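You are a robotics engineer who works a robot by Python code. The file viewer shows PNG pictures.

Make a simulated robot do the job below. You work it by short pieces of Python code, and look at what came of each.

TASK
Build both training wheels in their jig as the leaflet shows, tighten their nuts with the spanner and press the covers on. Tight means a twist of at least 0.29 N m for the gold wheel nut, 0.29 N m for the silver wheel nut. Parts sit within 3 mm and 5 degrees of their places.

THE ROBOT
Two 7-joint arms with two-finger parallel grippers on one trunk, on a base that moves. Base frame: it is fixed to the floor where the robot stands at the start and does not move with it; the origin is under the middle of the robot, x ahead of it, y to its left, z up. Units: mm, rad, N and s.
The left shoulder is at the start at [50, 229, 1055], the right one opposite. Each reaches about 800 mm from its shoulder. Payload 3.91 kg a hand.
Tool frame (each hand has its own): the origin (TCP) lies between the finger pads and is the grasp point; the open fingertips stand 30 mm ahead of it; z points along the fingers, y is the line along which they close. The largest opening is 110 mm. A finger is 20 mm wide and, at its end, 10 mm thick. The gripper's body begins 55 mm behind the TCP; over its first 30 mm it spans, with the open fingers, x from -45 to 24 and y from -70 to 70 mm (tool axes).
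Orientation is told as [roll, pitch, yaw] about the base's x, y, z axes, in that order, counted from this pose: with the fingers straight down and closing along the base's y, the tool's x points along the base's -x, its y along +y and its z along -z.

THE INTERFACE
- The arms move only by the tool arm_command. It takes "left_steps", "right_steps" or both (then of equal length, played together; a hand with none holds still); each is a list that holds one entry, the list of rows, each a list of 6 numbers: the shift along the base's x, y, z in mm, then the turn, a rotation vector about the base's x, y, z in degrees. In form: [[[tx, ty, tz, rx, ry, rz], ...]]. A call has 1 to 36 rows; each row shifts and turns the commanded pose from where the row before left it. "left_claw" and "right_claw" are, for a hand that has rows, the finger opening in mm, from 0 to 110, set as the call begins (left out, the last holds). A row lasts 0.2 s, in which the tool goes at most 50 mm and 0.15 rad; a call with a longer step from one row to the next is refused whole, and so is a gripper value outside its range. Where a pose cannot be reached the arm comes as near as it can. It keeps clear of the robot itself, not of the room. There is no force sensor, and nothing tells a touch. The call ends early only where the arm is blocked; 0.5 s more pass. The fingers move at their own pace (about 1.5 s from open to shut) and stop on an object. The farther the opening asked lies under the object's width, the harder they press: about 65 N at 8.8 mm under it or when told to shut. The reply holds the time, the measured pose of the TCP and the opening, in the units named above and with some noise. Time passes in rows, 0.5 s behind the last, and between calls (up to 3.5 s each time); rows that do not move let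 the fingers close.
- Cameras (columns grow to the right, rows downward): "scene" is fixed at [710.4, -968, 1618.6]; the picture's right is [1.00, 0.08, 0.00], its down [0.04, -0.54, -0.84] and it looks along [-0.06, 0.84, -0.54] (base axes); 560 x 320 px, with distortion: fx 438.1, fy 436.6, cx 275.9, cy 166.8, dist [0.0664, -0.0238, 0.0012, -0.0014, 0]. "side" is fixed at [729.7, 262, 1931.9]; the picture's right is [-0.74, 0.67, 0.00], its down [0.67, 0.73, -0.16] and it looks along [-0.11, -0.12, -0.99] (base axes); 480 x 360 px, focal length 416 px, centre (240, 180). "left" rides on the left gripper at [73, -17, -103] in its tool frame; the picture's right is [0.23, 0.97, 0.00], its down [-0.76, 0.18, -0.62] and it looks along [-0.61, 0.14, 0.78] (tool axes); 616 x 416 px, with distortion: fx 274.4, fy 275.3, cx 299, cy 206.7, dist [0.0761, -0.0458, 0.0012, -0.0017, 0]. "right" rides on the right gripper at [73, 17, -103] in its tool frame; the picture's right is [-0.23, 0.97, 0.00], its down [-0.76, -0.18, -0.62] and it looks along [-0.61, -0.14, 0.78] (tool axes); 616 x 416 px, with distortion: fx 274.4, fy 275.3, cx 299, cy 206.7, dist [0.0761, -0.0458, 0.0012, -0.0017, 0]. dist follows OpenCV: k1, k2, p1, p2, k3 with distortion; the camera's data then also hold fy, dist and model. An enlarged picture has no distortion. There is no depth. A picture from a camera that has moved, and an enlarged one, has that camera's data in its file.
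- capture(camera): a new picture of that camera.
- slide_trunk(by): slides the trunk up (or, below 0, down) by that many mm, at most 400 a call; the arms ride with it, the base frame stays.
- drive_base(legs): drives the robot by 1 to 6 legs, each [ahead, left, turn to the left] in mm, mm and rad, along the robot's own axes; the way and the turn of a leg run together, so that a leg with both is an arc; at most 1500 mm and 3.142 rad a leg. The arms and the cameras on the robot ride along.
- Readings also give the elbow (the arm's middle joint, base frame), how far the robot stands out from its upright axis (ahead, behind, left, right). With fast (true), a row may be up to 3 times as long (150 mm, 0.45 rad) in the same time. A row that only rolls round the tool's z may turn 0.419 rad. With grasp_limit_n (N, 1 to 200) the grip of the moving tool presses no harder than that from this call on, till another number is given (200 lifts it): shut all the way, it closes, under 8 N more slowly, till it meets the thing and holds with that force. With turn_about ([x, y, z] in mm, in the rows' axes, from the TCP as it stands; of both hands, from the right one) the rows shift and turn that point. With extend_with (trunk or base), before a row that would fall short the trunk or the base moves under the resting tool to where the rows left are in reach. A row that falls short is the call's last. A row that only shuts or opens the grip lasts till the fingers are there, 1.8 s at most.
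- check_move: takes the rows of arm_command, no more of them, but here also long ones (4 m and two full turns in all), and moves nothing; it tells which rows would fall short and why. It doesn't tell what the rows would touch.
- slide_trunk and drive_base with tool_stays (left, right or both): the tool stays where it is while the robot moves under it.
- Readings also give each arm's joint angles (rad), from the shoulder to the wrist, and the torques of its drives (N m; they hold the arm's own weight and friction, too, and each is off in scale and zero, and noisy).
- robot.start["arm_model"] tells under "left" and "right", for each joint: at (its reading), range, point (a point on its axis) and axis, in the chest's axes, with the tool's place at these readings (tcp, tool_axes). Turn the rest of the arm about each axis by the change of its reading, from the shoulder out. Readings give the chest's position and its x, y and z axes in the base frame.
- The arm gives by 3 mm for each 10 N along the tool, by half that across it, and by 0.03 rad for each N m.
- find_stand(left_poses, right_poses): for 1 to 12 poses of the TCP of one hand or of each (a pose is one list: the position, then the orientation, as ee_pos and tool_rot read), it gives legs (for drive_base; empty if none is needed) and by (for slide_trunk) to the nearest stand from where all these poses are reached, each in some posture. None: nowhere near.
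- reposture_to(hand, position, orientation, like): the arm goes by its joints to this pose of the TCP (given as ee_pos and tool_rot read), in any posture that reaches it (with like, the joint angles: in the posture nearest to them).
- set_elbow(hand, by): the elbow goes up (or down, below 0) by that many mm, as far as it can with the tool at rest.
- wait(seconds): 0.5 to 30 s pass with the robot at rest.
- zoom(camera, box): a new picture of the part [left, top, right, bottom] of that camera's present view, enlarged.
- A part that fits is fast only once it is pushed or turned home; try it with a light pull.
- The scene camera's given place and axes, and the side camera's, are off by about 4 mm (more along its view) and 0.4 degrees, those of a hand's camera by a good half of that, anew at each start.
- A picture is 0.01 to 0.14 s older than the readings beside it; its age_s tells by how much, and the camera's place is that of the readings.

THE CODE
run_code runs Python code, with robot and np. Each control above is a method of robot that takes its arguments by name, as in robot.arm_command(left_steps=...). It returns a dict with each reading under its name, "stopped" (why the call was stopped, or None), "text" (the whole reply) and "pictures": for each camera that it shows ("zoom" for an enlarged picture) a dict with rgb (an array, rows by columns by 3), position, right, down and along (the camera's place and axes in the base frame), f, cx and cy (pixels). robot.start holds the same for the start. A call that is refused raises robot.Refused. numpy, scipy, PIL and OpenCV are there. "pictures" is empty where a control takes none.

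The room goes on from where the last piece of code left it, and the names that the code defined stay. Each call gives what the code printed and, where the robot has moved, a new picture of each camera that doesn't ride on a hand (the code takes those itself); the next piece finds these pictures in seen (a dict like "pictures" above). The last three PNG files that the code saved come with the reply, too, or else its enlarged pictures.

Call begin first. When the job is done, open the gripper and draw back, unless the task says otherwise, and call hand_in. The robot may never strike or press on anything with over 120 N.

Request:
begin()

```text
The code runs in /workdir/runs/start0.
time_s: 0.0
left_ee_pos: [483.3, 232.2, 1006.1]
left_tool_rot: [0.001, -0.001, 0.0]
left_gripper_width: 110.1
left_joint angles: [1.592, 0.74, -1.145, 1.59, 1.597, -2.011, 0.859]
left_joint torques: [11.88, -0.04, 5.47, 0.45, 0.06, -0.01, 0.01]
left_elbow: [289.3, 424.3, 1065.7]
right_ee_pos: [394.2, -137.8, 1040.5]
right_tool_rot: [0.001, 0.0, 0.0]
right_gripper_width: 110.0
right_joint angles: [1.703, 0.618, -1.148, 1.862, -1.302, 2.011, -1.813]
right_joint torques: [11.43, 0.87, 5.38, -0.83, 0.04, 0.0, -0.02]
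right_elbow: [311.9, -392.9, 1097.9]
trunk travel left (down, up): [-275.0, 228.0]
robot x, y, heading: [4.5, -0.6, -0.003]
stands out: [531.0, 295.0, 497.0, 462.0]
chest position: [-0.4, 0.1, 1054.8]
chest axes: [[1.0, 0.0, 0.0], [0.0, 1.0, 0.0], [0.0, 0.0, 1.0]]
at 0 s; pictures: scene, side
```

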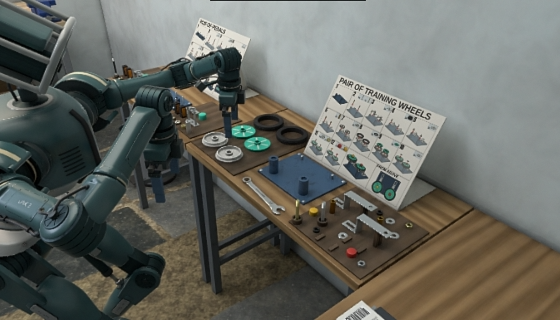

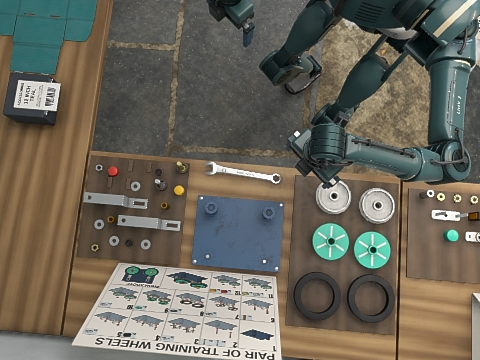

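```python
from PIL import Image
print(robot.start.keys())
print(robot.start['arm_model'])
def save(p,name):
    Image.fromarray(np.asarray(p['rgb']).astype(np.uint8)).save(name)
r=robot.zoom(camera='scene',box=[300,70,450,215]); save(r['pictures']['zoom'],'z1.png'); print(r['text'])
print({k:v for k,v in r['pictures']['zoom'].items() if k!='rgb'}, r['pictures']['zoom']['rgb'].shape)
r=robot.zoom(camera='side',box=[70,255,290,360]); save(r['pictures']['zoom'],'z2.png')
r=robot.zoom(camera='side',box=[70,145,210,265]); save(r['pictures']['zoom'],'z3.png')
```

```text
dict_keys(['stopped', 'text', 'time_s', 'left_ee_pos', 'left_tool_rot', 'left_gripper_width', 'left_joint angles', 'left_joint torques', 'left_elbow', 'right_ee_pos', 'right_tool_rot', 'right_gripper_width', 'right_joint angles', 'right_joint torques', 'right_elbow', 'trunk travel left (down, up)', 'robot x, y, heading', 'stands out', 'chest position', 'chest axes', 'pictures', 'arm_model'])
{'left': {'at': [1.59174, 0.74037, -1.14529, 1.5893, 1.59663, -2.0101, 0.85818], 'range': [[-1.15192, 2.96706], [-0.40143, 2.56563], [-2.56563, 2.56563], [0.03491, 2.51327], [-2.86234, 2.86234], [-2.00713, 2.00713], [-3.00197, 3.00197]], 'point': [[50.0, 164.6, 0.0], [50.0, 229.0, 0.0], [118.6, 291.7, 1.4], [290.9, 424.7, 13.3], [362.7, 372.2, 54.6], [483.4, 232.5, 141.3], [483.4, 232.5, 86.3]], 'axis': [[0.0, -1.0, 0.0], [-0.0209, 0.0, 0.9998], [-0.7381, -0.6745, -0.0154], [0.2974, -0.3047, -0.9048], [-0.5918, 0.6848, -0.4252], [-0.7566, -0.6538, 0.0001], [0.0001, 0.0, 1.0]], 'slides': [False, False, False, False, False, False, False], 'tcp': [483.4, 232.5, -48.7], 'tool_axes': [[-1.0, 0.0, 0.0001], [0.0, 1.0, 0.0], [-0.0001, 0.0, -1.0]]}, 'right': {'at': [1.70344, 0.61802, -1.14843, 1.86227, -1.30219, 2.00992, -1.81375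], 'range': [[-1.15192, 2.96706], [-0.40143, 2.56563], [-2.56563, 2.56563], [0.03491, 2.51327], [-2.86234, 2.86234], [-2.00713, 2.00713], [-3.00197, 3.00197]], 'point': [[50.0, -164.6, 0.0], [50.0, -229.0, 0.0], [125.1, -282.9, 10.0], [309.8, -393.8, 43.0], [348.9, -316.3, 88.6], [393.3, -137.1, 175.3], [393.3, -137.0, 120.3]], 'axis': [[0.0, -1.0, 0.0], [0.1323, 0.0, -0.9912], [0.8078, -0.5795, 0.1078], [-0.3562, -0.3341, 0.8726], [0.2177, 0.8785, 0.4252], [-0.9706, 0.2405, 0.0], [0.0, 0.0001, -1.0]], 'slides': [False, False, False, False, False, False, False], 'tcp': [393.3, -137.0, -14.7], 'tool_axes': [[-1.0, 0.0, 0.0], [0.0, 1.0, 0.0001], [0.0, 0.0001, -1.0]]}}
2.19 times; it has an f, cx and cy of its own
{'position': array([ 710.4, -968. , 1618.6]), 'right': array([0.9971, 0.0761, 0.    ]), 'down': array([ 0.0414, -0.5426, -0.839 ]), 'along': array([-0.0638,  0.8365, -0.5442]), 'f': 959.6, 'cx': 64.4, 'cy': 212.2, 'age_s': 0.087} (318, 560, 3)
at 0 s; pictures: z1.png, z2.png, z3.png
```

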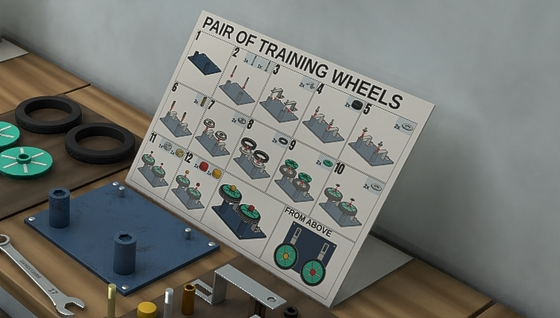

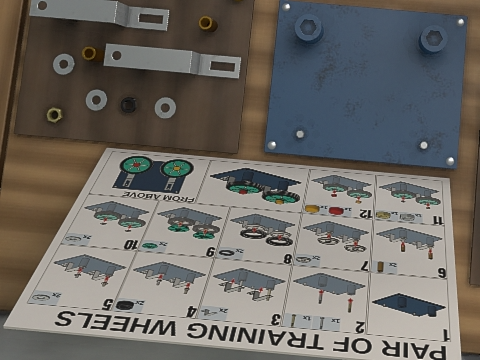

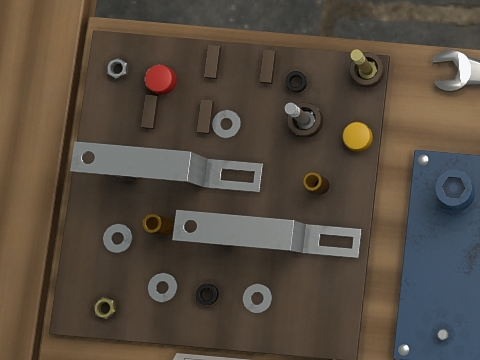

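```python
def zoom(cam,box,name,up=1):
    r=robot.zoom(camera=cam,box=box); p=r['pictures']['zoom']
    im=Image.fromarray(np.asarray(p['rgb']).astype(np.uint8))
    if up!=1: im=im.resize((int(im.width*up),int(im.height*up)),Image.LANCZOS)
    im.save(name); return p
zoom('scene',[320,85,395,135],'z1.png',2)
zoom('scene',[365,100,440,155],'z2.png',2)
zoom('scene',[305,115,380,170],'z3.png',2)
```

```text
at 0 s; pictures: z1.png, z2.png, z3.png
```

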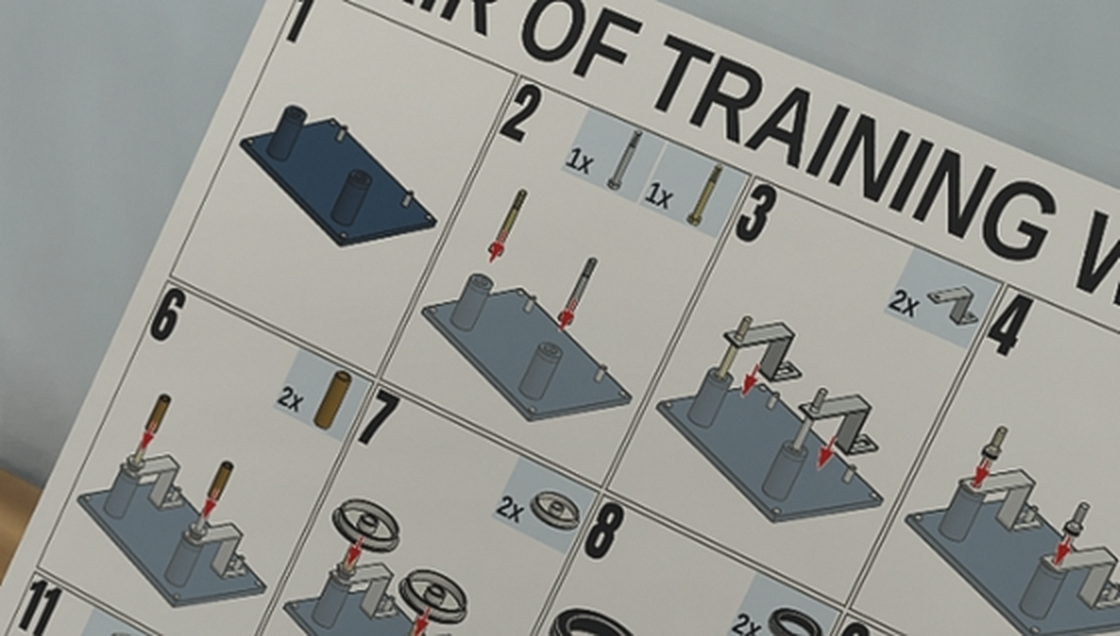

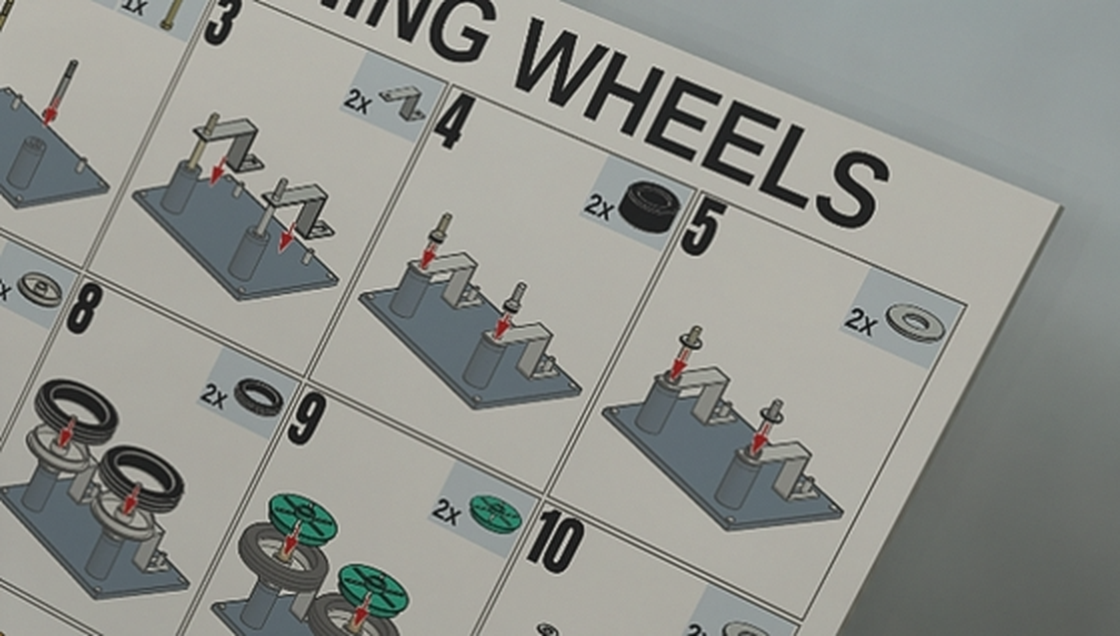

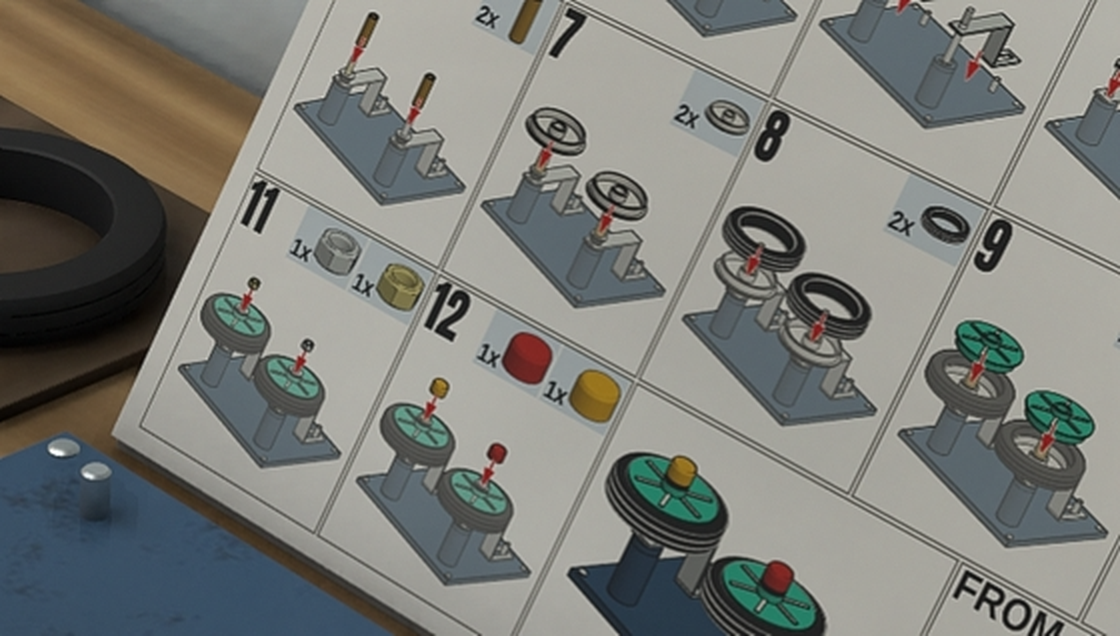

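```python
zoom('scene',[340,140,425,210],'z1.png',2)
zoom('scene',[280,185,400,275],'z2.png',2)
zoom('scene',[195,105,315,185],'z3.png',2)
```

```text
at 0 s; pictures: z1.png, z2.png, z3.png
```

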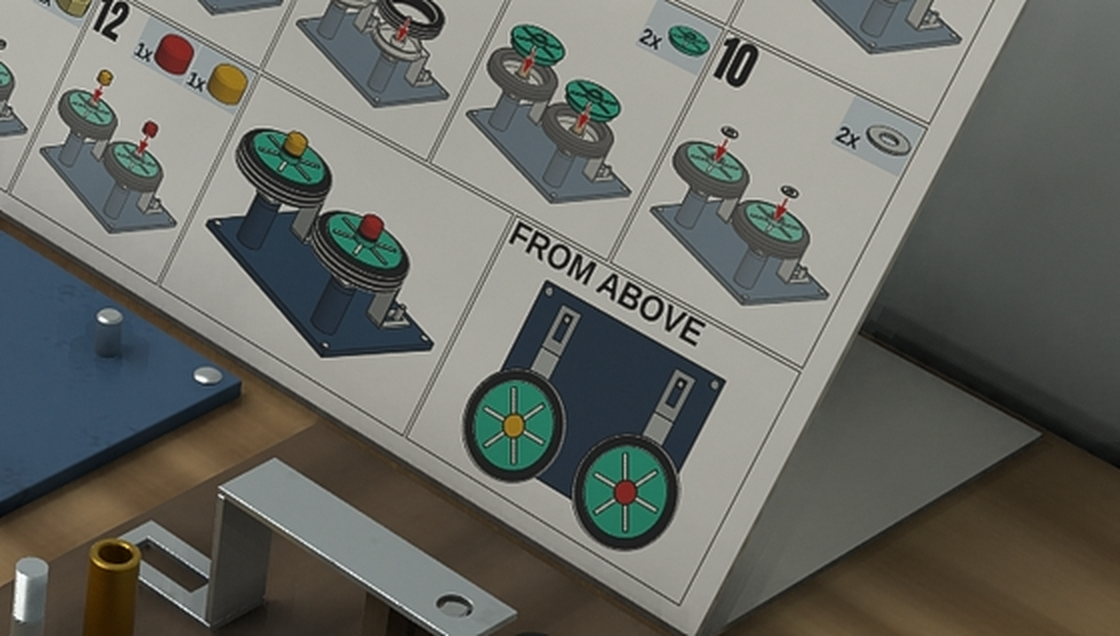

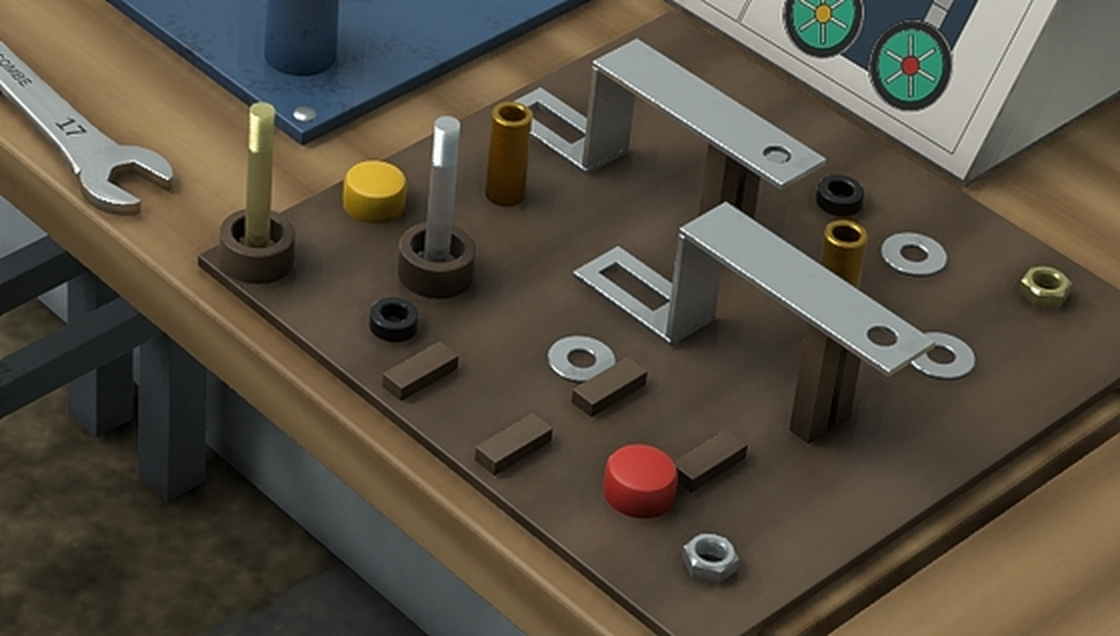

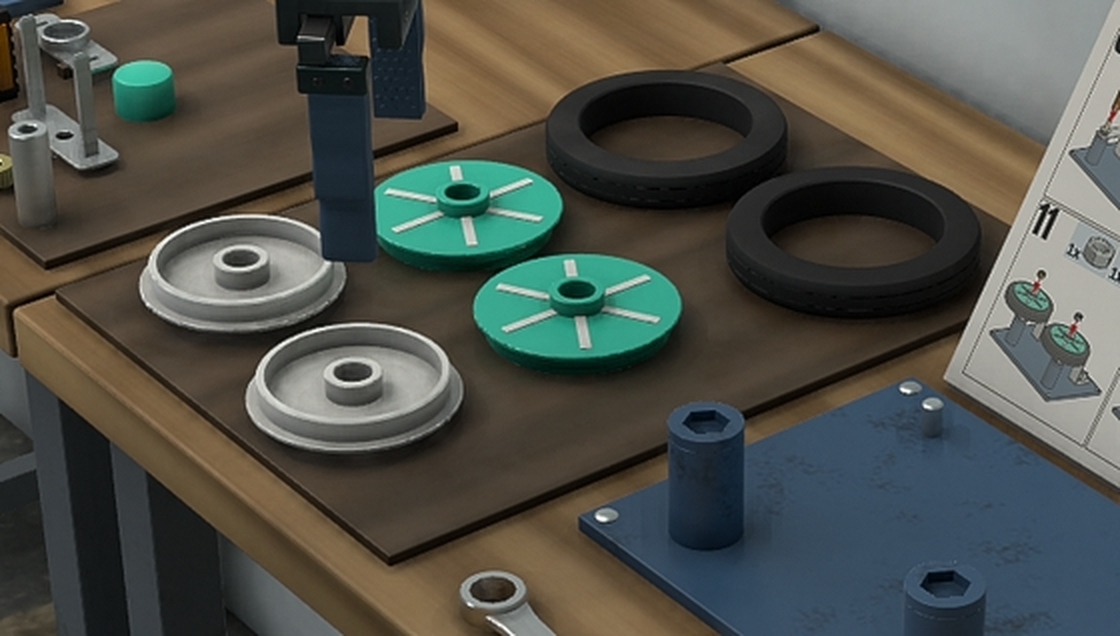

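```python
import cv2
for c in robot.start['pictures']: print(c,{k:v for k,v in robot.start['pictures'][c].items() if k!='rgb'})
zs1=zoom('side',[75,150,195,265],'z1.png',2)
zs2=zoom('side',[185,150,300,280],'z2.png',2)
zs3=zoom('side',[280,170,405,340],'z3.png',2)
for z in (zs1,zs2,zs3): print({k:v for k,v in z.items() if k!='rgb'})
```

```text
scene {'position': array([ 710.4, -968. , 1618.6]), 'right': array([0.9971, 0.0761, 0.    ]), 'down': array([ 0.0414, -0.5426, -0.839 ]), 'along': array([-0.0638,  0.8365, -0.5442]), 'f': 438.1, 'cx': 275.9, 'cy': 166.8, 'fy': 436.6, 'dist': array([ 0.0664, -0.0238,  0.0012, -0.0014,  0.    ]), 'model': 'radial', 'age_s': 0.087}
right {'position': array([ 321. , -120.5, 1143. ]), 'right': array([ 2.268e-01,  9.740e-01, -2.000e-04]), 'down': array([ 0.7615, -0.1771,  0.6235]), 'along': array([ 0.6072, -0.1415, -0.7819]), 'f': 274.4, 'cx': 299.0, 'cy': 206.7, 'fy': 275.3, 'dist': array([ 0.0761, -0.0458,  0.0012, -0.0017,  0.    ]), 'model': 'radial', 'age_s': 0.086}
left {'position': array([ 412.2,  214.9, 1109.9]), 'right': array([-2.281e-01,  9.736e-01, -6.000e-04]), 'down': array([0.762 , 0.1789, 0.6224]), 'along': array([ 0.6062,  0.1415, -0.7826]), 'f': 274.4, 'cx': 299.0, 'cy': 206.7, 'fy': 275.3, 'dist': array([ 0.0761, -0.0458,  0.0012, -0.0017,  0.    ]), 'model': 'radial', 'age_s': 0.112}
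side {'position': array([ 729.7,  262. , 1931.9]), 'right': array([-0.7382,  0.6745,  0.    ]), 'down': array([ 0.6659,  0.7288, -0.1598]), 'along': array([-0.1078, -0.118 , -0.9872]), 'f': 415.6, 'cx': 240.0, 'cy': 180.0, 'age_s': 0.106}
{'position': array([ 729.7,  262. , 1931.9]), 'right': array([-0.7382,  0.6745,  0.    ]), 'down': array([ 0.6659,  0.7288, -0.1598]), 'along': array([-0.1078, -0.118 , -0.9872]), 'f': 1301.1, 'cx': 568.7, 'cy': 93.9, 'age_s': 0.106}
{'position': array([ 729.7,  262. , 1931.9]), 'right': array([-0.7382,  0.6745,  0.    ]), 'down': array([ 0.6659,  0.7288, -0.1598]), 'along': array([-0.1078, -0.118 , -0.9872]), 'f': 1151.0, 'cx': 233.1, 'cy': 83.1, 'age_s': 0.106}
{'position': array([ 729.7,  262. , 1931.9]), 'right': array([-0.7382,  0.6745,  0.    ]), 'down': array([ 0.6659,  0.7288, -0.1598]), 'along': array([-0.1078, -0.118 , -0.9872]), 'f': 880.2, 'cx': 22.9, 'cy': 21.2, 'age_s': 0.106}
at 0 s; pictures: z1.png, z2.png, z3.png
```

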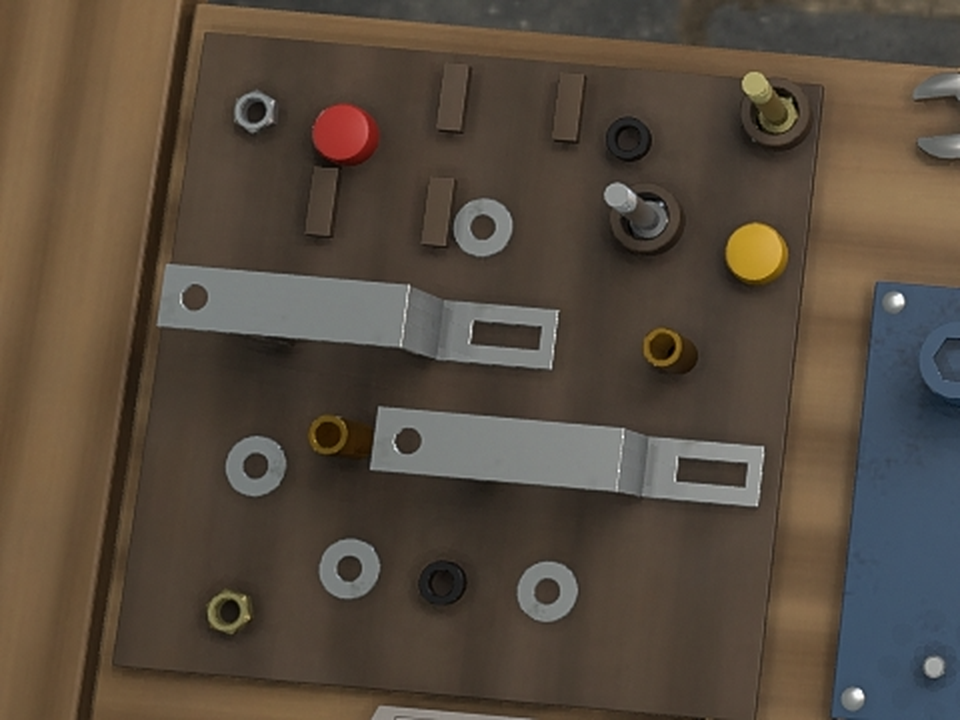

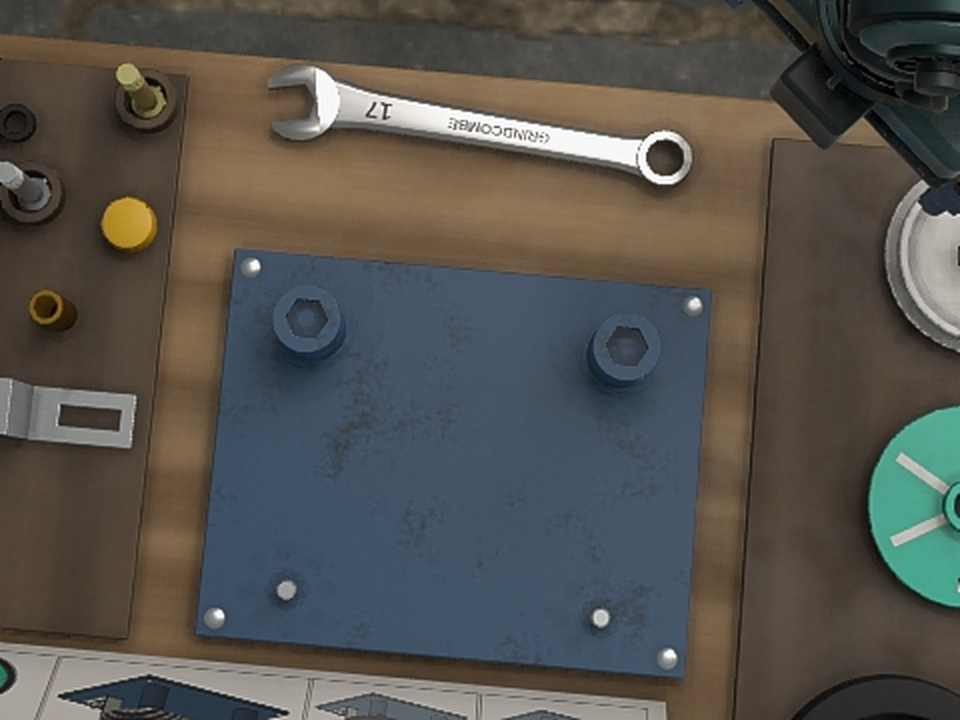

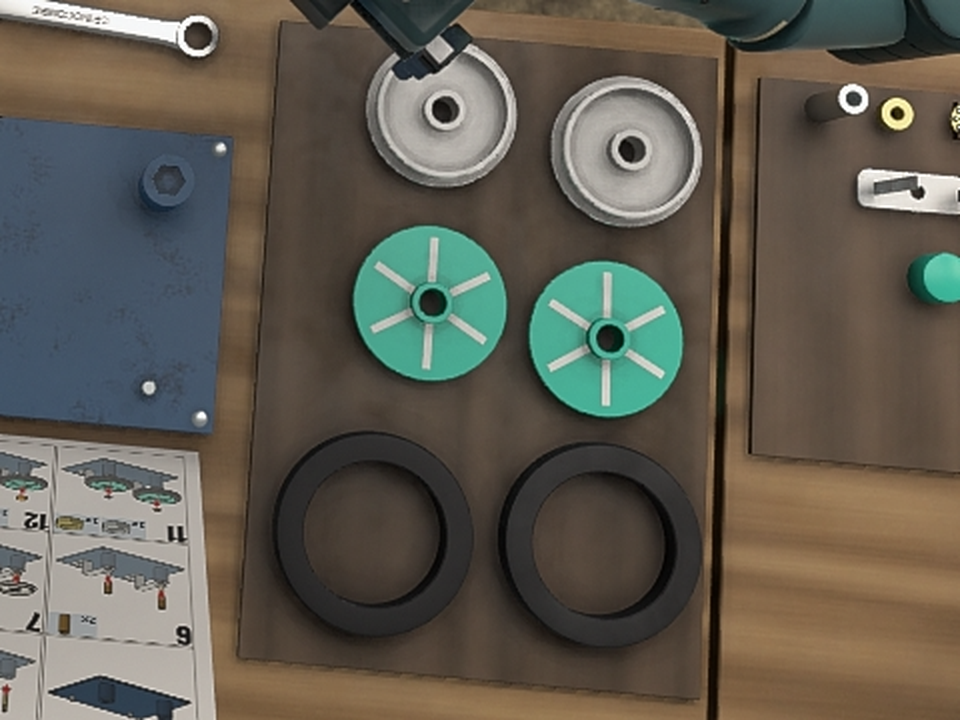

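```python
from scipy.spatial.transform import Rotation as Rot
np.set_printoptions(precision=2,suppress=True,linewidth=150)
def camR(p): return np.array([p['right'],p['down'],p['along']],float)
def ray(p,u,v):
    fx=p['f']; fy=p.get('fy',fx)
    if 'dist' in p and p['dist'] is not None:
        K=np.array([[fx,0,p['cx']],[0,fy,p['cy']],[0,0,1.]])
        x,y=cv2.undistortPoints(np.array([[[u,v]]],float),K,np.array(p['dist'],float))[0,0]
    else: x,y=(u-p['cx'])/fx,(v-p['cy'])/fy
    d=camR(p).T@np.array([x,y,1.]); return np.array(p['position'],float),d/np.linalg.norm(d)
def proj(p,X):
    X=np.atleast_2d(np.array(X,float)); c=(X-p['position'])@camR(p).T
    x=c[:,0]/c[:,2]; y=c[:,1]/c[:,2]
    if 'dist' in p and p['dist'] is not None:
        k1,k2,p1,p2,k3=p['dist']; r2=x*x+y*y; s=1+k1*r2+k2*r2*r2+k3*r2**3
        x,y=x*s+2*p1*x*y+p2*(r2+2*x*x), y*s+p1*(r2+2*y*y)+2*p2*x*y
    return np.c_[p['f']*x+p['cx'],p.get('fy',p['f'])*y+p['cy']]
def onz(p,u,v,z):
    o,d=ray(p,u,v); return o+d*(z-o[2])/d[2]
def tri(rays):
    A=np.zeros((3,3));b=np.zeros(3)
    for o,d in rays:
        M=np.eye(3)-np.outer(d,d);A+=M;b+=M@o
    X=np.linalg.solve(A,b)
    return X,[round(float(np.linalg.norm((np.eye(3)-np.outer(d,d))@(X-o))),2) for o,d in rays]
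zc2=zoom('scene',[280,185,400,275],'t.png',2)
zc3=zoom('scene',[195,105,315,185],'t.png',2)
zc1=zoom('scene',[235,140,355,220],'z1.png',2)
def T(a,pa,b,pb): return tri([ray(a,pa[0]/2,pa[1]/2),ray(b,pb[0]/2,pb[1]/2)])
print('gold top',T(zs1,(755,83),zc2,(262,108)))
print('silver top',T(zs1,(617,194),zc2,(447,122)))
print('sleeve1',T(zs1,(663,347),zc2,(512,113)))
print('sleeve2',T(zs1,(328,434),zc2,(846,233)))
print('yellow',T(zs1,(755,252),zc2,(375,180)))
print('red',T(zs1,(342,133),zc2,(640,466)))
print('washer',T(zs1,(483,227),zc2,(581,358)))
print('washer',T(zs1,(349,568),zc2,(914,253)))
print('nut s',T(zs1,(254,111),zc2,(712,550)))
print('nut g',T(zs1,(229,611),zc2,(1046,281)))
print('brk hole',T(zs1,(194,297),zc2,(882,336)))
print('brk hole',T(zs1,(408,440),zc2,(777,154)))
print('postL',T(zs2,(627,346),zc3,(706,418)))
print('postR',T(zs2,(307,317),zc3,(945,582)))
print('pinL',T(zs2,(600,618),zc3,(933,404)))
print('screw',T(zs2,(694,305),zc3,(606,515)))
print('screw',T(zs2,(667,658),zc3,(909,387)))
print('screw',T(zs2,(251,267),zc2,(304,114)))
print('hub',T(zs3,(443,110),zc3,(353,370)))
print('hub',T(zs3,(630,150),zc3,(241,257)))
print('ghub',T(zs3,(432,302),zc3,(577,291)))
print('ghub',T(zs3,(609,339),zc3,(462,191)))
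print('matcorner',T(zs3,(281,21),zc3,(389,557)))
```

```text
gold top (array([699.37,  -1.66, 882.76]), [2.37, 2.37])
silver top (array([771.27,  -4.76, 882.62]), [2.44, 2.44])
sleeve1 (array([800.59,  48.62, 848.03]), [2.5, 2.5])
sleeve2 (array([927.04, -17.66, 847.88]), [2.5, 2.5])
yellow (array([746.38,  38.26, 818.07]), [2.55, 2.55])
red (array([ 844.16, -121.93,  818.65]), [3.0, 3.0])
washer (array([826.87, -52.16, 807.47]), [2.66, 2.66])
washer (array([964.32,  22.01, 807.1 ]), [2.58, 2.58])
nut s (array([ 867.33, -157.25,  813.38]), [2.56, 2.56])
nut g (array([1012.55,    2.67,  812.02]), [2.46, 2.46])
brk hole (array([928.87, -94.57, 863.21]), [2.69, 2.69])
brk hole (array([901.66,  10.24, 863.19]), [2.44, 2.44])
postL (array([612.49, 247.04, 863.59]), [2.47, 2.47])
postR (array([713.34, 136.72, 862.58]), [2.29, 2.29])
pinL (array([705.29, 331.96, 822.91]), [2.62, 2.62])
screw (array([569.03, 253.71, 809.13]), [2.17, 2.17])
screw (array([694.12, 368.14, 809.17]), [2.68, 2.68])
screw (array([716.27,  93.45, 808.2 ]), [2.54, 2.54])
hub (array([450.11, 330.94, 828.58]), [3.16, 3.16])
hub (array([381.04, 428.4 , 828.32]), [3.07, 3.07])
ghub (array([539.6 , 412.28, 826.6 ]), [2.47, 2.47])
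ghub (array([474.32, 502.15, 827.85]), [2.98, 2.98])
matcorner (array([481.9 , 219.87, 805.78]), [2.55, 2.55])
at 0 s; pictures: t.png, z1.png
```

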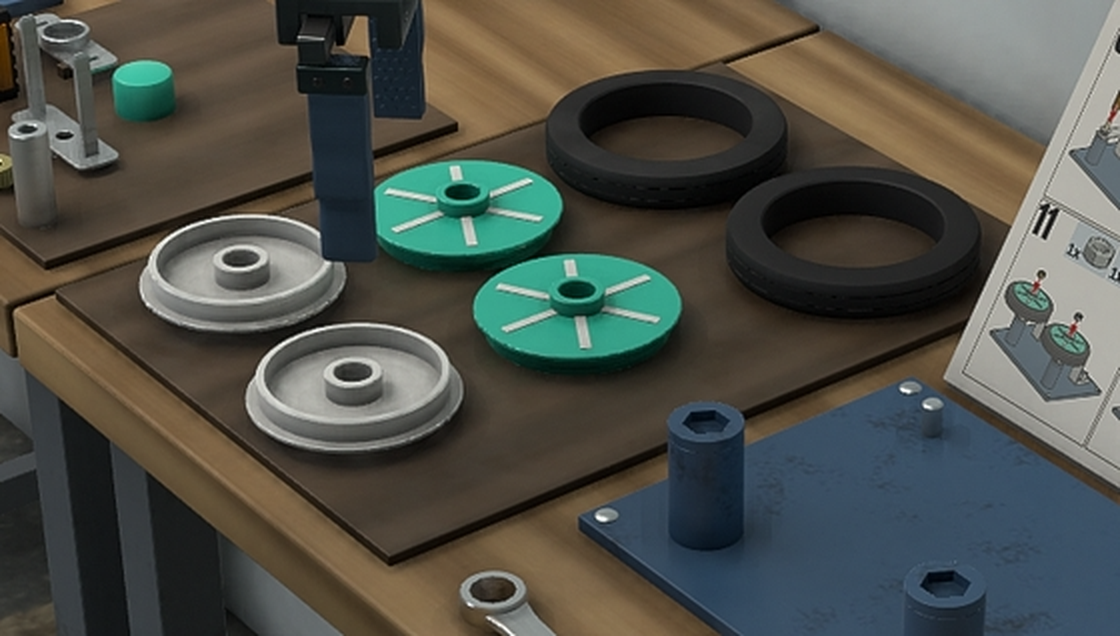

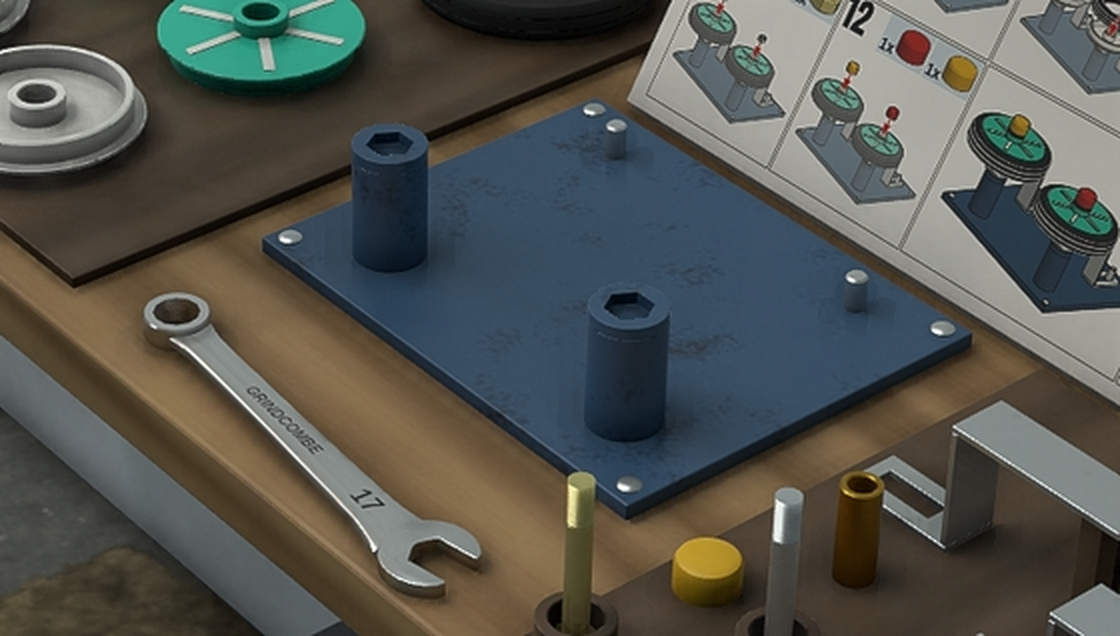

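```python
za=zoom('scene',[0,100,330,320],'z1.png',2)
zb=zoom('side',[180,0,480,200],'z2.png',2)
pl=robot.capture(camera='left')['pictures']['left']; pr=robot.capture(camera='right')['pictures']['right']
Image.fromarray(np.vstack([pl['rgb'],pr['rgb']]).astype(np.uint8)).save('z3.png')
```

```text
at 0 s; pictures: z1.png, z2.png, z3.png
```

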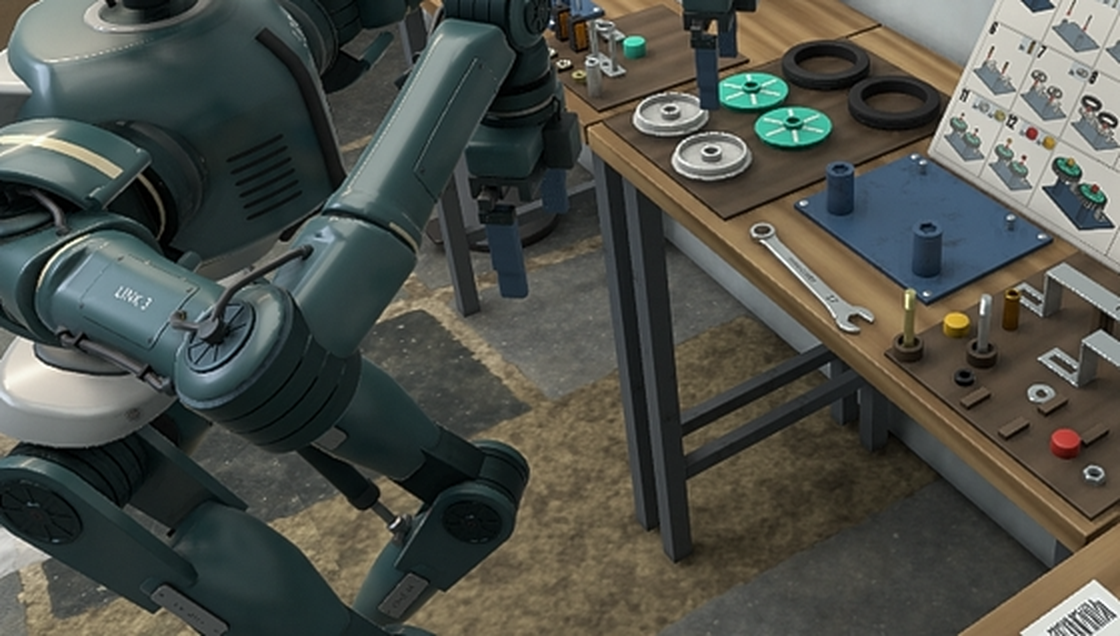

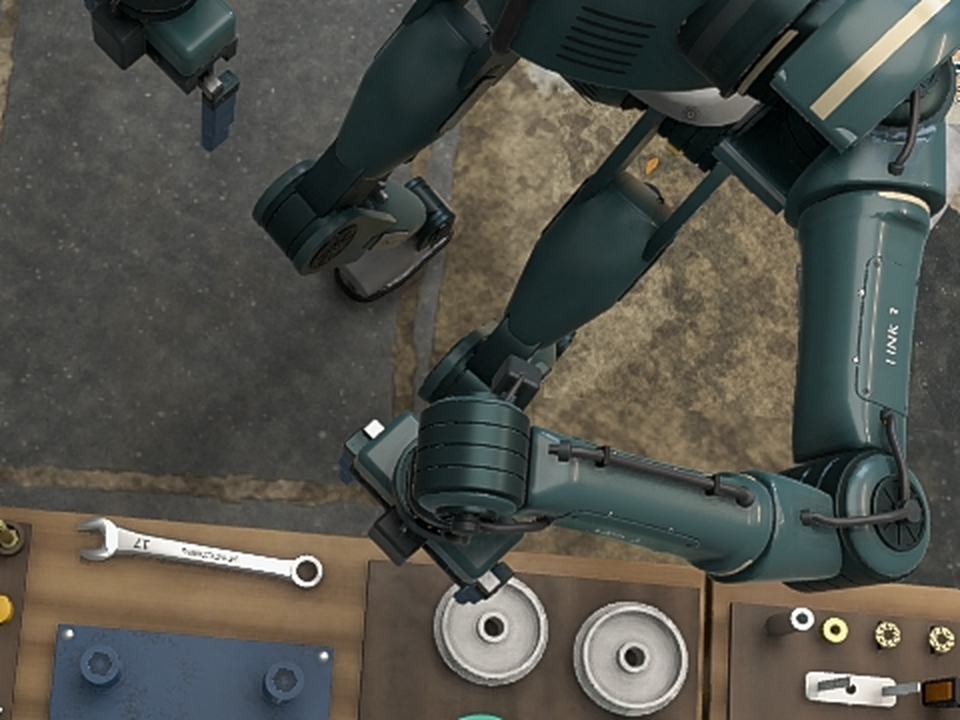

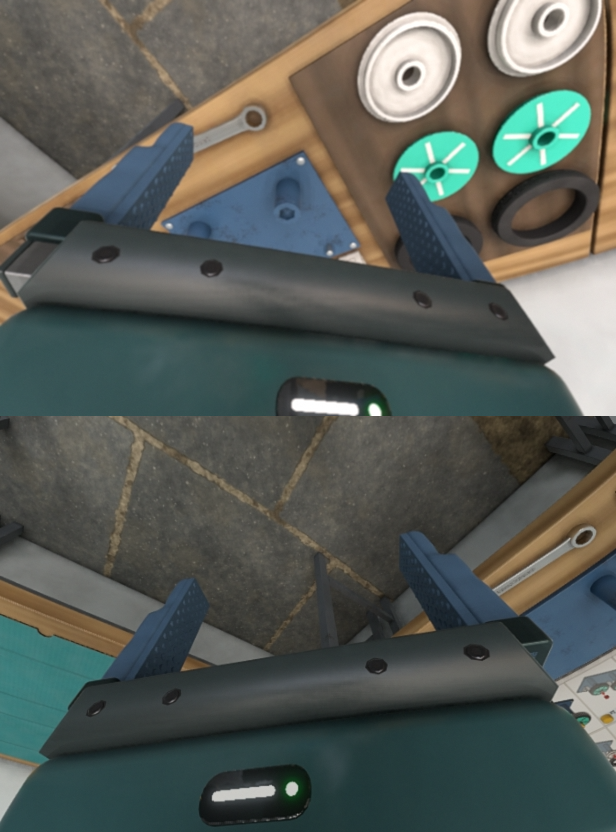

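```python
r=robot.slide_trunk(by=90); print(r['text'])
r=robot.drive_base(legs=[[0,0,0.7435],[0,-307,0],[215,0,0]]); print(r['text'])
```

```text
time_s: 1.7
left_ee_pos: [484.1, 232.5, 1095.9]
left_tool_rot: [0.001, -0.001, 0.0]
left_gripper_width: 110.1
left_joint angles: [1.593, 0.737, -1.138, 1.585, 1.597, -2.018, 0.857]
left_joint torques: [12.59, -0.44, 5.69, 0.2, 0.14, -0.1, 0.05]
left_elbow: [292.6, 423.2, 1154.7]
right_ee_pos: [392.9, -137.6, 1130.1]
right_tool_rot: [0.001, 0.0, 0.0]
right_gripper_width: 110.0
right_joint angles: [1.707, 0.614, -1.143, 1.855, -1.299, 2.016, -1.813]
right_joint torques: [11.63, 0.44, 5.68, -1.21, 0.1, 0.14, 0.0]
right_elbow: [308.1, -394.3, 1188.5]
trunk travel left (down, up): [-365.0, 138.0]
robot x, y, heading: [4.5, -0.6, -0.003]
stands out: [532.0, 295.0, 496.0, 461.0]
chest position: [0.6, 0.3, 1141.9]
chest axes: [[1.0, 0.0, -0.0002], [0.0, 1.0, 0.0], [0.0002, 0.0, 1.0]]
time_s: 8.5
left_ee_pos: [561.2, 424.3, 1095.7]
left_tool_rot: [0.001, 0.001, 0.75]
left_gripper_width: 110.1
left_joint angles: [1.593, 0.737, -1.138, 1.585, 1.597, -2.019, 0.857]
left_joint torques: [11.66, 0.38, 5.27, 0.45, 0.04, 0.01, 0.01]
left_elbow: [289.1, 430.8, 1157.4]
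right_ee_pos: [746.3, 92.7, 1129.7]
right_tool_rot: [-0.001, -0.001, 0.751]
right_gripper_width: 110.0
right_joint angles: [1.709, 0.614, -1.143, 1.855, -1.299, 2.018, -1.813]
right_joint torques: [11.32, 1.31, 5.09, -1.14, 0.04, 0.04, -0.02]
right_elbow: [857.1, -149.8, 1184.9]
trunk travel left (down, up): [-362.0, 141.0]
robot x, y, heading: [363.6, -73.1, 0.751]
stands out: [532.0, 295.0, 496.0, 461.0]
chest position: [364.9, -75.9, 1141.5]
chest axes: [[0.7314, 0.682, -0.0003], [-0.682, 0.7314, 0.0], [0.0002, 0.0002, 1.0]]
at 8 s; pictures: scene, side
```

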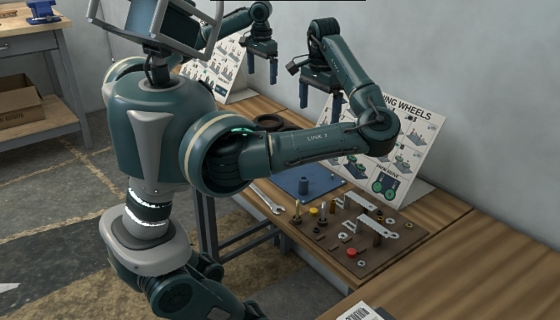

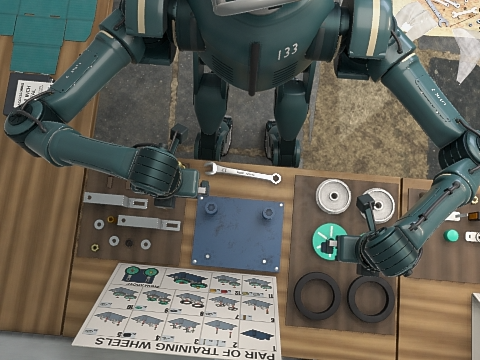

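```python
r=robot.capture(camera='right'); print(r['text']); print(r.keys())
for i in range(4):
    r=robot.capture(camera='right'); p=r['pictures']['right']; print(p['position'],p['along'].tolist(),p['age_s'])
for i in range(4):
    r=robot.capture(camera='left'); p=r['pictures']['left']; print(p['position'],p['along'].tolist(),p['age_s'])
L=[]
for i in range(8):
    r=robot.wait(seconds=0.5); p=robot.capture(camera='right')['pictures']['right'];q=robot.capture(camera='left')['pictures']['left']
    print(r['time_s'],r['right_ee_pos'],r['right_tool_rot'],p['position'],p['along'].tolist(),r['left_ee_pos'],q['position'])
print(r)
```

```text
taken
dict_keys(['stopped', 'text', 'taken', 'pictures'])
[ 681.8   54.6 1231.8] [0.5393, 0.3119, -0.7823] 0.104
[ 681.8   54.6 1231.8] [0.5393, 0.3119, -0.7823] 0.104
[ 681.8   54.6 1231.8] [0.5393, 0.3119, -0.7823] 0.104
[ 681.8   54.6 1231.8] [0.5393, 0.3119, -0.7823] 0.104
[ 519.1  362.3 1199.9] [0.3467, 0.5182, -0.7819] 0.096
[ 519.1  362.3 1199.9] [0.3467, 0.5182, -0.7819] 0.096
[ 519.1  362.3 1199.9] [0.3467, 0.5182, -0.7819] 0.096
[ 519.1  362.3 1199.9] [0.3467, 0.5182, -0.7819] 0.096
9.0 [746.5, 92.8, 1129.9] [-0.001, -0.001, 0.751] [ 682.    54.7 1232. ] [0.5395, 0.312, -0.782] [561.4, 424.6, 1095.8] [ 519.2  362.5 1200. ]
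9.5 [746.6, 92.8, 1129.9] [-0.001, -0.001, 0.751] [ 682.1   54.7 1232. ] [0.5395, 0.3119, -0.7821] [561.4, 424.6, 1095.8] [ 519.2  362.5 1200. ]
10.0 [746.6, 92.8, 1129.9] [-0.001, -0.001, 0.751] [ 682.1   54.7 1232. ] [0.5395, 0.3119, -0.7821] [561.4, 424.6, 1095.8] [ 519.2  362.5 1200. ]
10.5 [746.6, 92.8, 1129.9] [-0.001, -0.001, 0.751] [ 682.    54.8 1232. ] [0.5395, 0.312, -0.7821] [561.4, 424.6, 1095.8] [ 519.2  362.5 1200. ]
11.0 [746.6, 92.8, 1129.9] [-0.001, -0.001, 0.751] [ 682.    54.8 1232. ] [0.5395, 0.312, -0.7821] [561.4, 424.6, 1095.8] [ 519.2  362.5 1200. ]
11.6 [746.6, 92.8, 1129.9] [-0.001, -0.001, 0.751] [ 682.    54.8 1232. ] [0.5395, 0.312, -0.7821] [561.4, 424.6, 1095.8] [ 519.2  362.5 1200. ]
12.1 [746.6, 92.8, 1129.9] [-0.001, -0.001, 0.751] [ 682.    54.8 1232. ] [0.5395, 0.312, -0.7821] [561.4, 424.6, 1095.8] [ 519.2  362.5 1200. ]
12.6 [746.6, 92.8, 1129.9] [-0.001, -0.001, 0.751] [ 682.    54.8 1232. ] [0.5395, 0.3119, -0.7821] [561.4, 424.6, 1095.8] [ 519.2  362.5 1200. ]
{'stopped': None, 'text': 'time_s: 12.6\nleft_ee_pos: [561.4, 424.6, 1095.8]\nleft_tool_rot: [0.001, 0.001, 0.75]\nleft_gripper_width: 110.1\nleft_joint angles: [1.593, 0.737, -1.138, 1.585, 1.597, -2.019, 0.857]\nleft_joint torques: [11.9, 0.1, 5.39, 0.52, 0.03, 0.01, 0.07]\nleft_elbow: [289.1, 430.8, 1157.4]\nright_ee_pos: [746.6, 92.8, 1129.9]\nright_tool_rot: [-0.001, -0.001, 0.751]\nright_gripper_width: 110.0\nright_joint angles: [1.709, 0.614, -1.143, 1.855, -1.299, 2.018, -1.813]\nright_joint torques: [11.25, 0.81, 5.33, -0.79, 0.06, 0.03, 0.01]\nright_elbow: [858.5, -150.6, 1189.0]\ntrunk travel left (down, up): [-362.0, 141.0]\nrobot x, y, heading: [364.0, -72.7, 0.751]\nstands out: [532.0, 295.0, 496.0, 461.0]\nchest position: [365.1, -75.7, 1141.5]\nchest axes: [[0.7314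, 0.682, 0.0], [-0.682, 0.7314, 0.0], [0.0, 0.0, 1.0]]', 'time_s': 12.6, 'left_ee_pos': [561.4, 424.6, 1095.8], 'left_tool_rot': [0.001, 0.001, 0.75], 'left_gripper_width': 110.1, 'left_joint angles': [1.593, 0.737, -1.138, 1.585, 1.597, -2.019, 0.857], 'left_joint torques': [11.9, 0.1, 5.39, 0.52, 0.03, 0.01, 0.07], 'left_elbow': [289.1, 430.8, 1157.4], 'right_ee_pos': [746.6, 92.8, 1129.9], 'right_tool_rot': [-0.001, -0.001, 0.751], 'right_gripper_width': 110.0, 'right_joint angles': [1.709, 0.614, -1.143, 1.855, -1.299, 2.018, -1.813], 'right_joint torques': [11.25, 0.81, 5.33, -0.79, 0.06, 0.03, 0.01], 'right_elbow': [858.5, -150.6, 1189.0], 'trunk travel left (down, up)': [-362.0, 141.0], 'robot x, y, heading': [364.0, -72.7, 0.751], 'stands out': [532.0, 295.0, 496.0, 461.0], 'chest position': [365.1, -75.7, 1141.5], 'chest axes': [[0.7314, 0.682, 0.0], [-0.682, 0.7314, 0.0], [0.0, 0.0, 1.0]], 'pictures': {}}
at 13 s; pictures: scene, side
```

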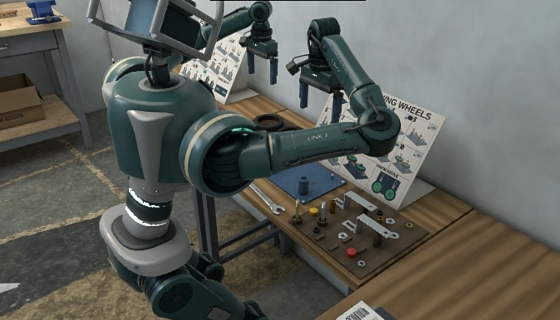

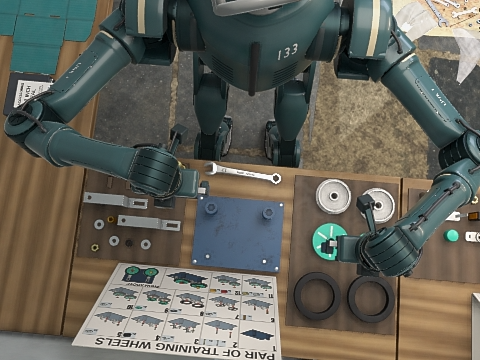

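```python
R0=np.diag([-1.,1,-1])
def Rof(rpy): return Rot.from_euler('xyz',rpy).as_matrix()@R0
for i in range(6):
    r=robot.arm_command(right_steps=[[[0,0,0,0,0,0]]],left_steps=[[[0,0,0,0,0,0]]])
    if i==0: print(r['text'], r['pictures'].keys())
    p=robot.capture(camera='right')['pictures']['right'];q=robot.capture(camera='left')['pictures']['left']
    print(r['time_s'],r['right_ee_pos'],r['right_tool_rot'],p['position'],p['along'].tolist(),Rof(r['right_tool_rot']).T@(p['position']-r['right_ee_pos']),r['left_ee_pos'],q['position'],Rof(r['left_tool_rot']).T@(q['position']-r['left_ee_pos']),r['right_joint angles'])
```

```text
time_s: 12.8
left_ee_pos: [561.4, 424.6, 1095.8]
left_tool_rot: [0.001, 0.001, 0.75]
left_gripper_width: 110.1
left_joint angles: [1.593, 0.737, -1.138, 1.585, 1.597, -2.019, 0.857]
left_joint torques: [12.1, -0.14, 5.28, 0.28, 0.05, 0.03, 0.03]
left_elbow: [289.1, 430.8, 1157.4]
right_ee_pos: [746.6, 92.8, 1129.9]
right_tool_rot: [-0.001, -0.001, 0.751]
right_gripper_width: 110.0
right_joint angles: [1.709, 0.614, -1.143, 1.855, -1.299, 2.018, -1.813]
right_joint torques: [11.12, 0.81, 5.06, -1.05, 0.03, 0.01, -0.03]
right_elbow: [858.5, -150.6, 1189.0]
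left joints allow a turn about the tool's z of: [3.84, -2.094]
right joints allow a turn about the tool's z of: [5.411, -1.047]
trunk travel left (down, up): [-362.0, 141.0]
robot x, y, heading: [364.0, -72.7, 0.751]
stands out: [532.0, 295.0, 496.0, 461.0]
chest position: [365.1, -75.7, 1141.5]
chest axes: [[0.7314, 0.682, 0.0], [-0.682, 0.7314, 0.0], [0.0, 0.0, 1.0]] dict_keys([])
12.8 [746.6, 92.8, 1129.9] [-0.001, -0.001, 0.751] [ 682.    54.8 1232. ] [0.5395, 0.312, -0.7821] [  73.05   16.2  -102.19] [561.4, 424.6, 1095.8] [ 519.2  362.5 1200. ] [  73.31  -16.57 -104.14] [1.709, 0.614, -1.143, 1.855, -1.299, 2.018, -1.813]
13.1 [746.6, 92.8, 1129.9] [-0.001, -0.001, 0.751] [ 682.    54.8 1232. ] [0.5395, 0.312, -0.7821] [  73.05   16.2  -102.19] [561.4, 424.6, 1095.8] [ 519.2  362.5 1200. ] [  73.31  -16.57 -104.14] [1.709, 0.614, -1.143, 1.855, -1.299, 2.018, -1.813]
13.4 [746.6, 92.8, 1129.9] [-0.001, -0.001, 0.751] [ 682.    54.8 1232. ] [0.5395, 0.312, -0.7821] [  73.05   16.2  -102.19] [561.4, 424.6, 1095.8] [ 519.2  362.5 1200. ] [  73.31  -16.57 -104.14] [1.709, 0.614, -1.143, 1.855, -1.299, 2.018, -1.813]
13.7 [746.6, 92.8, 1129.9] [-0.001, -0.001, 0.751] [ 682.    54.8 1232. ] [0.5395, 0.312, -0.7821] [  73.05   16.2  -102.19] [561.4, 424.6, 1095.8] [ 519.2  362.5 1200. ] [  73.31  -16.57 -104.14] [1.709, 0.614, -1.143, 1.855, -1.299, 2.018, -1.813]
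14.0 [746.6, 92.8, 1129.9] [-0.001, -0.001, 0.751] [ 682.    54.8 1232. ] [0.5395, 0.3119, -0.7821] [  73.05   16.2  -102.19] [561.4, 424.6, 1095.8] [ 519.2  362.5 1200. ] [  73.31  -16.57 -104.14] [1.709, 0.614, -1.143, 1.855, -1.299, 2.018, -1.813]
14.3 [746.6, 92.8, 1129.9] [-0.001, -0.001, 0.751] [ 682.    54.8 1232. ] [0.5395, 0.312, -0.7821] [  73.05   16.2  -102.19] [561.4, 424.6, 1095.8] [ 519.2  362.5 1200. ] [  73.31  -16.57 -104.14] [1.709, 0.614, -1.143, 1.855, -1.299, 2.018, -1.813]
at 14 s; pictures: scene, side
```

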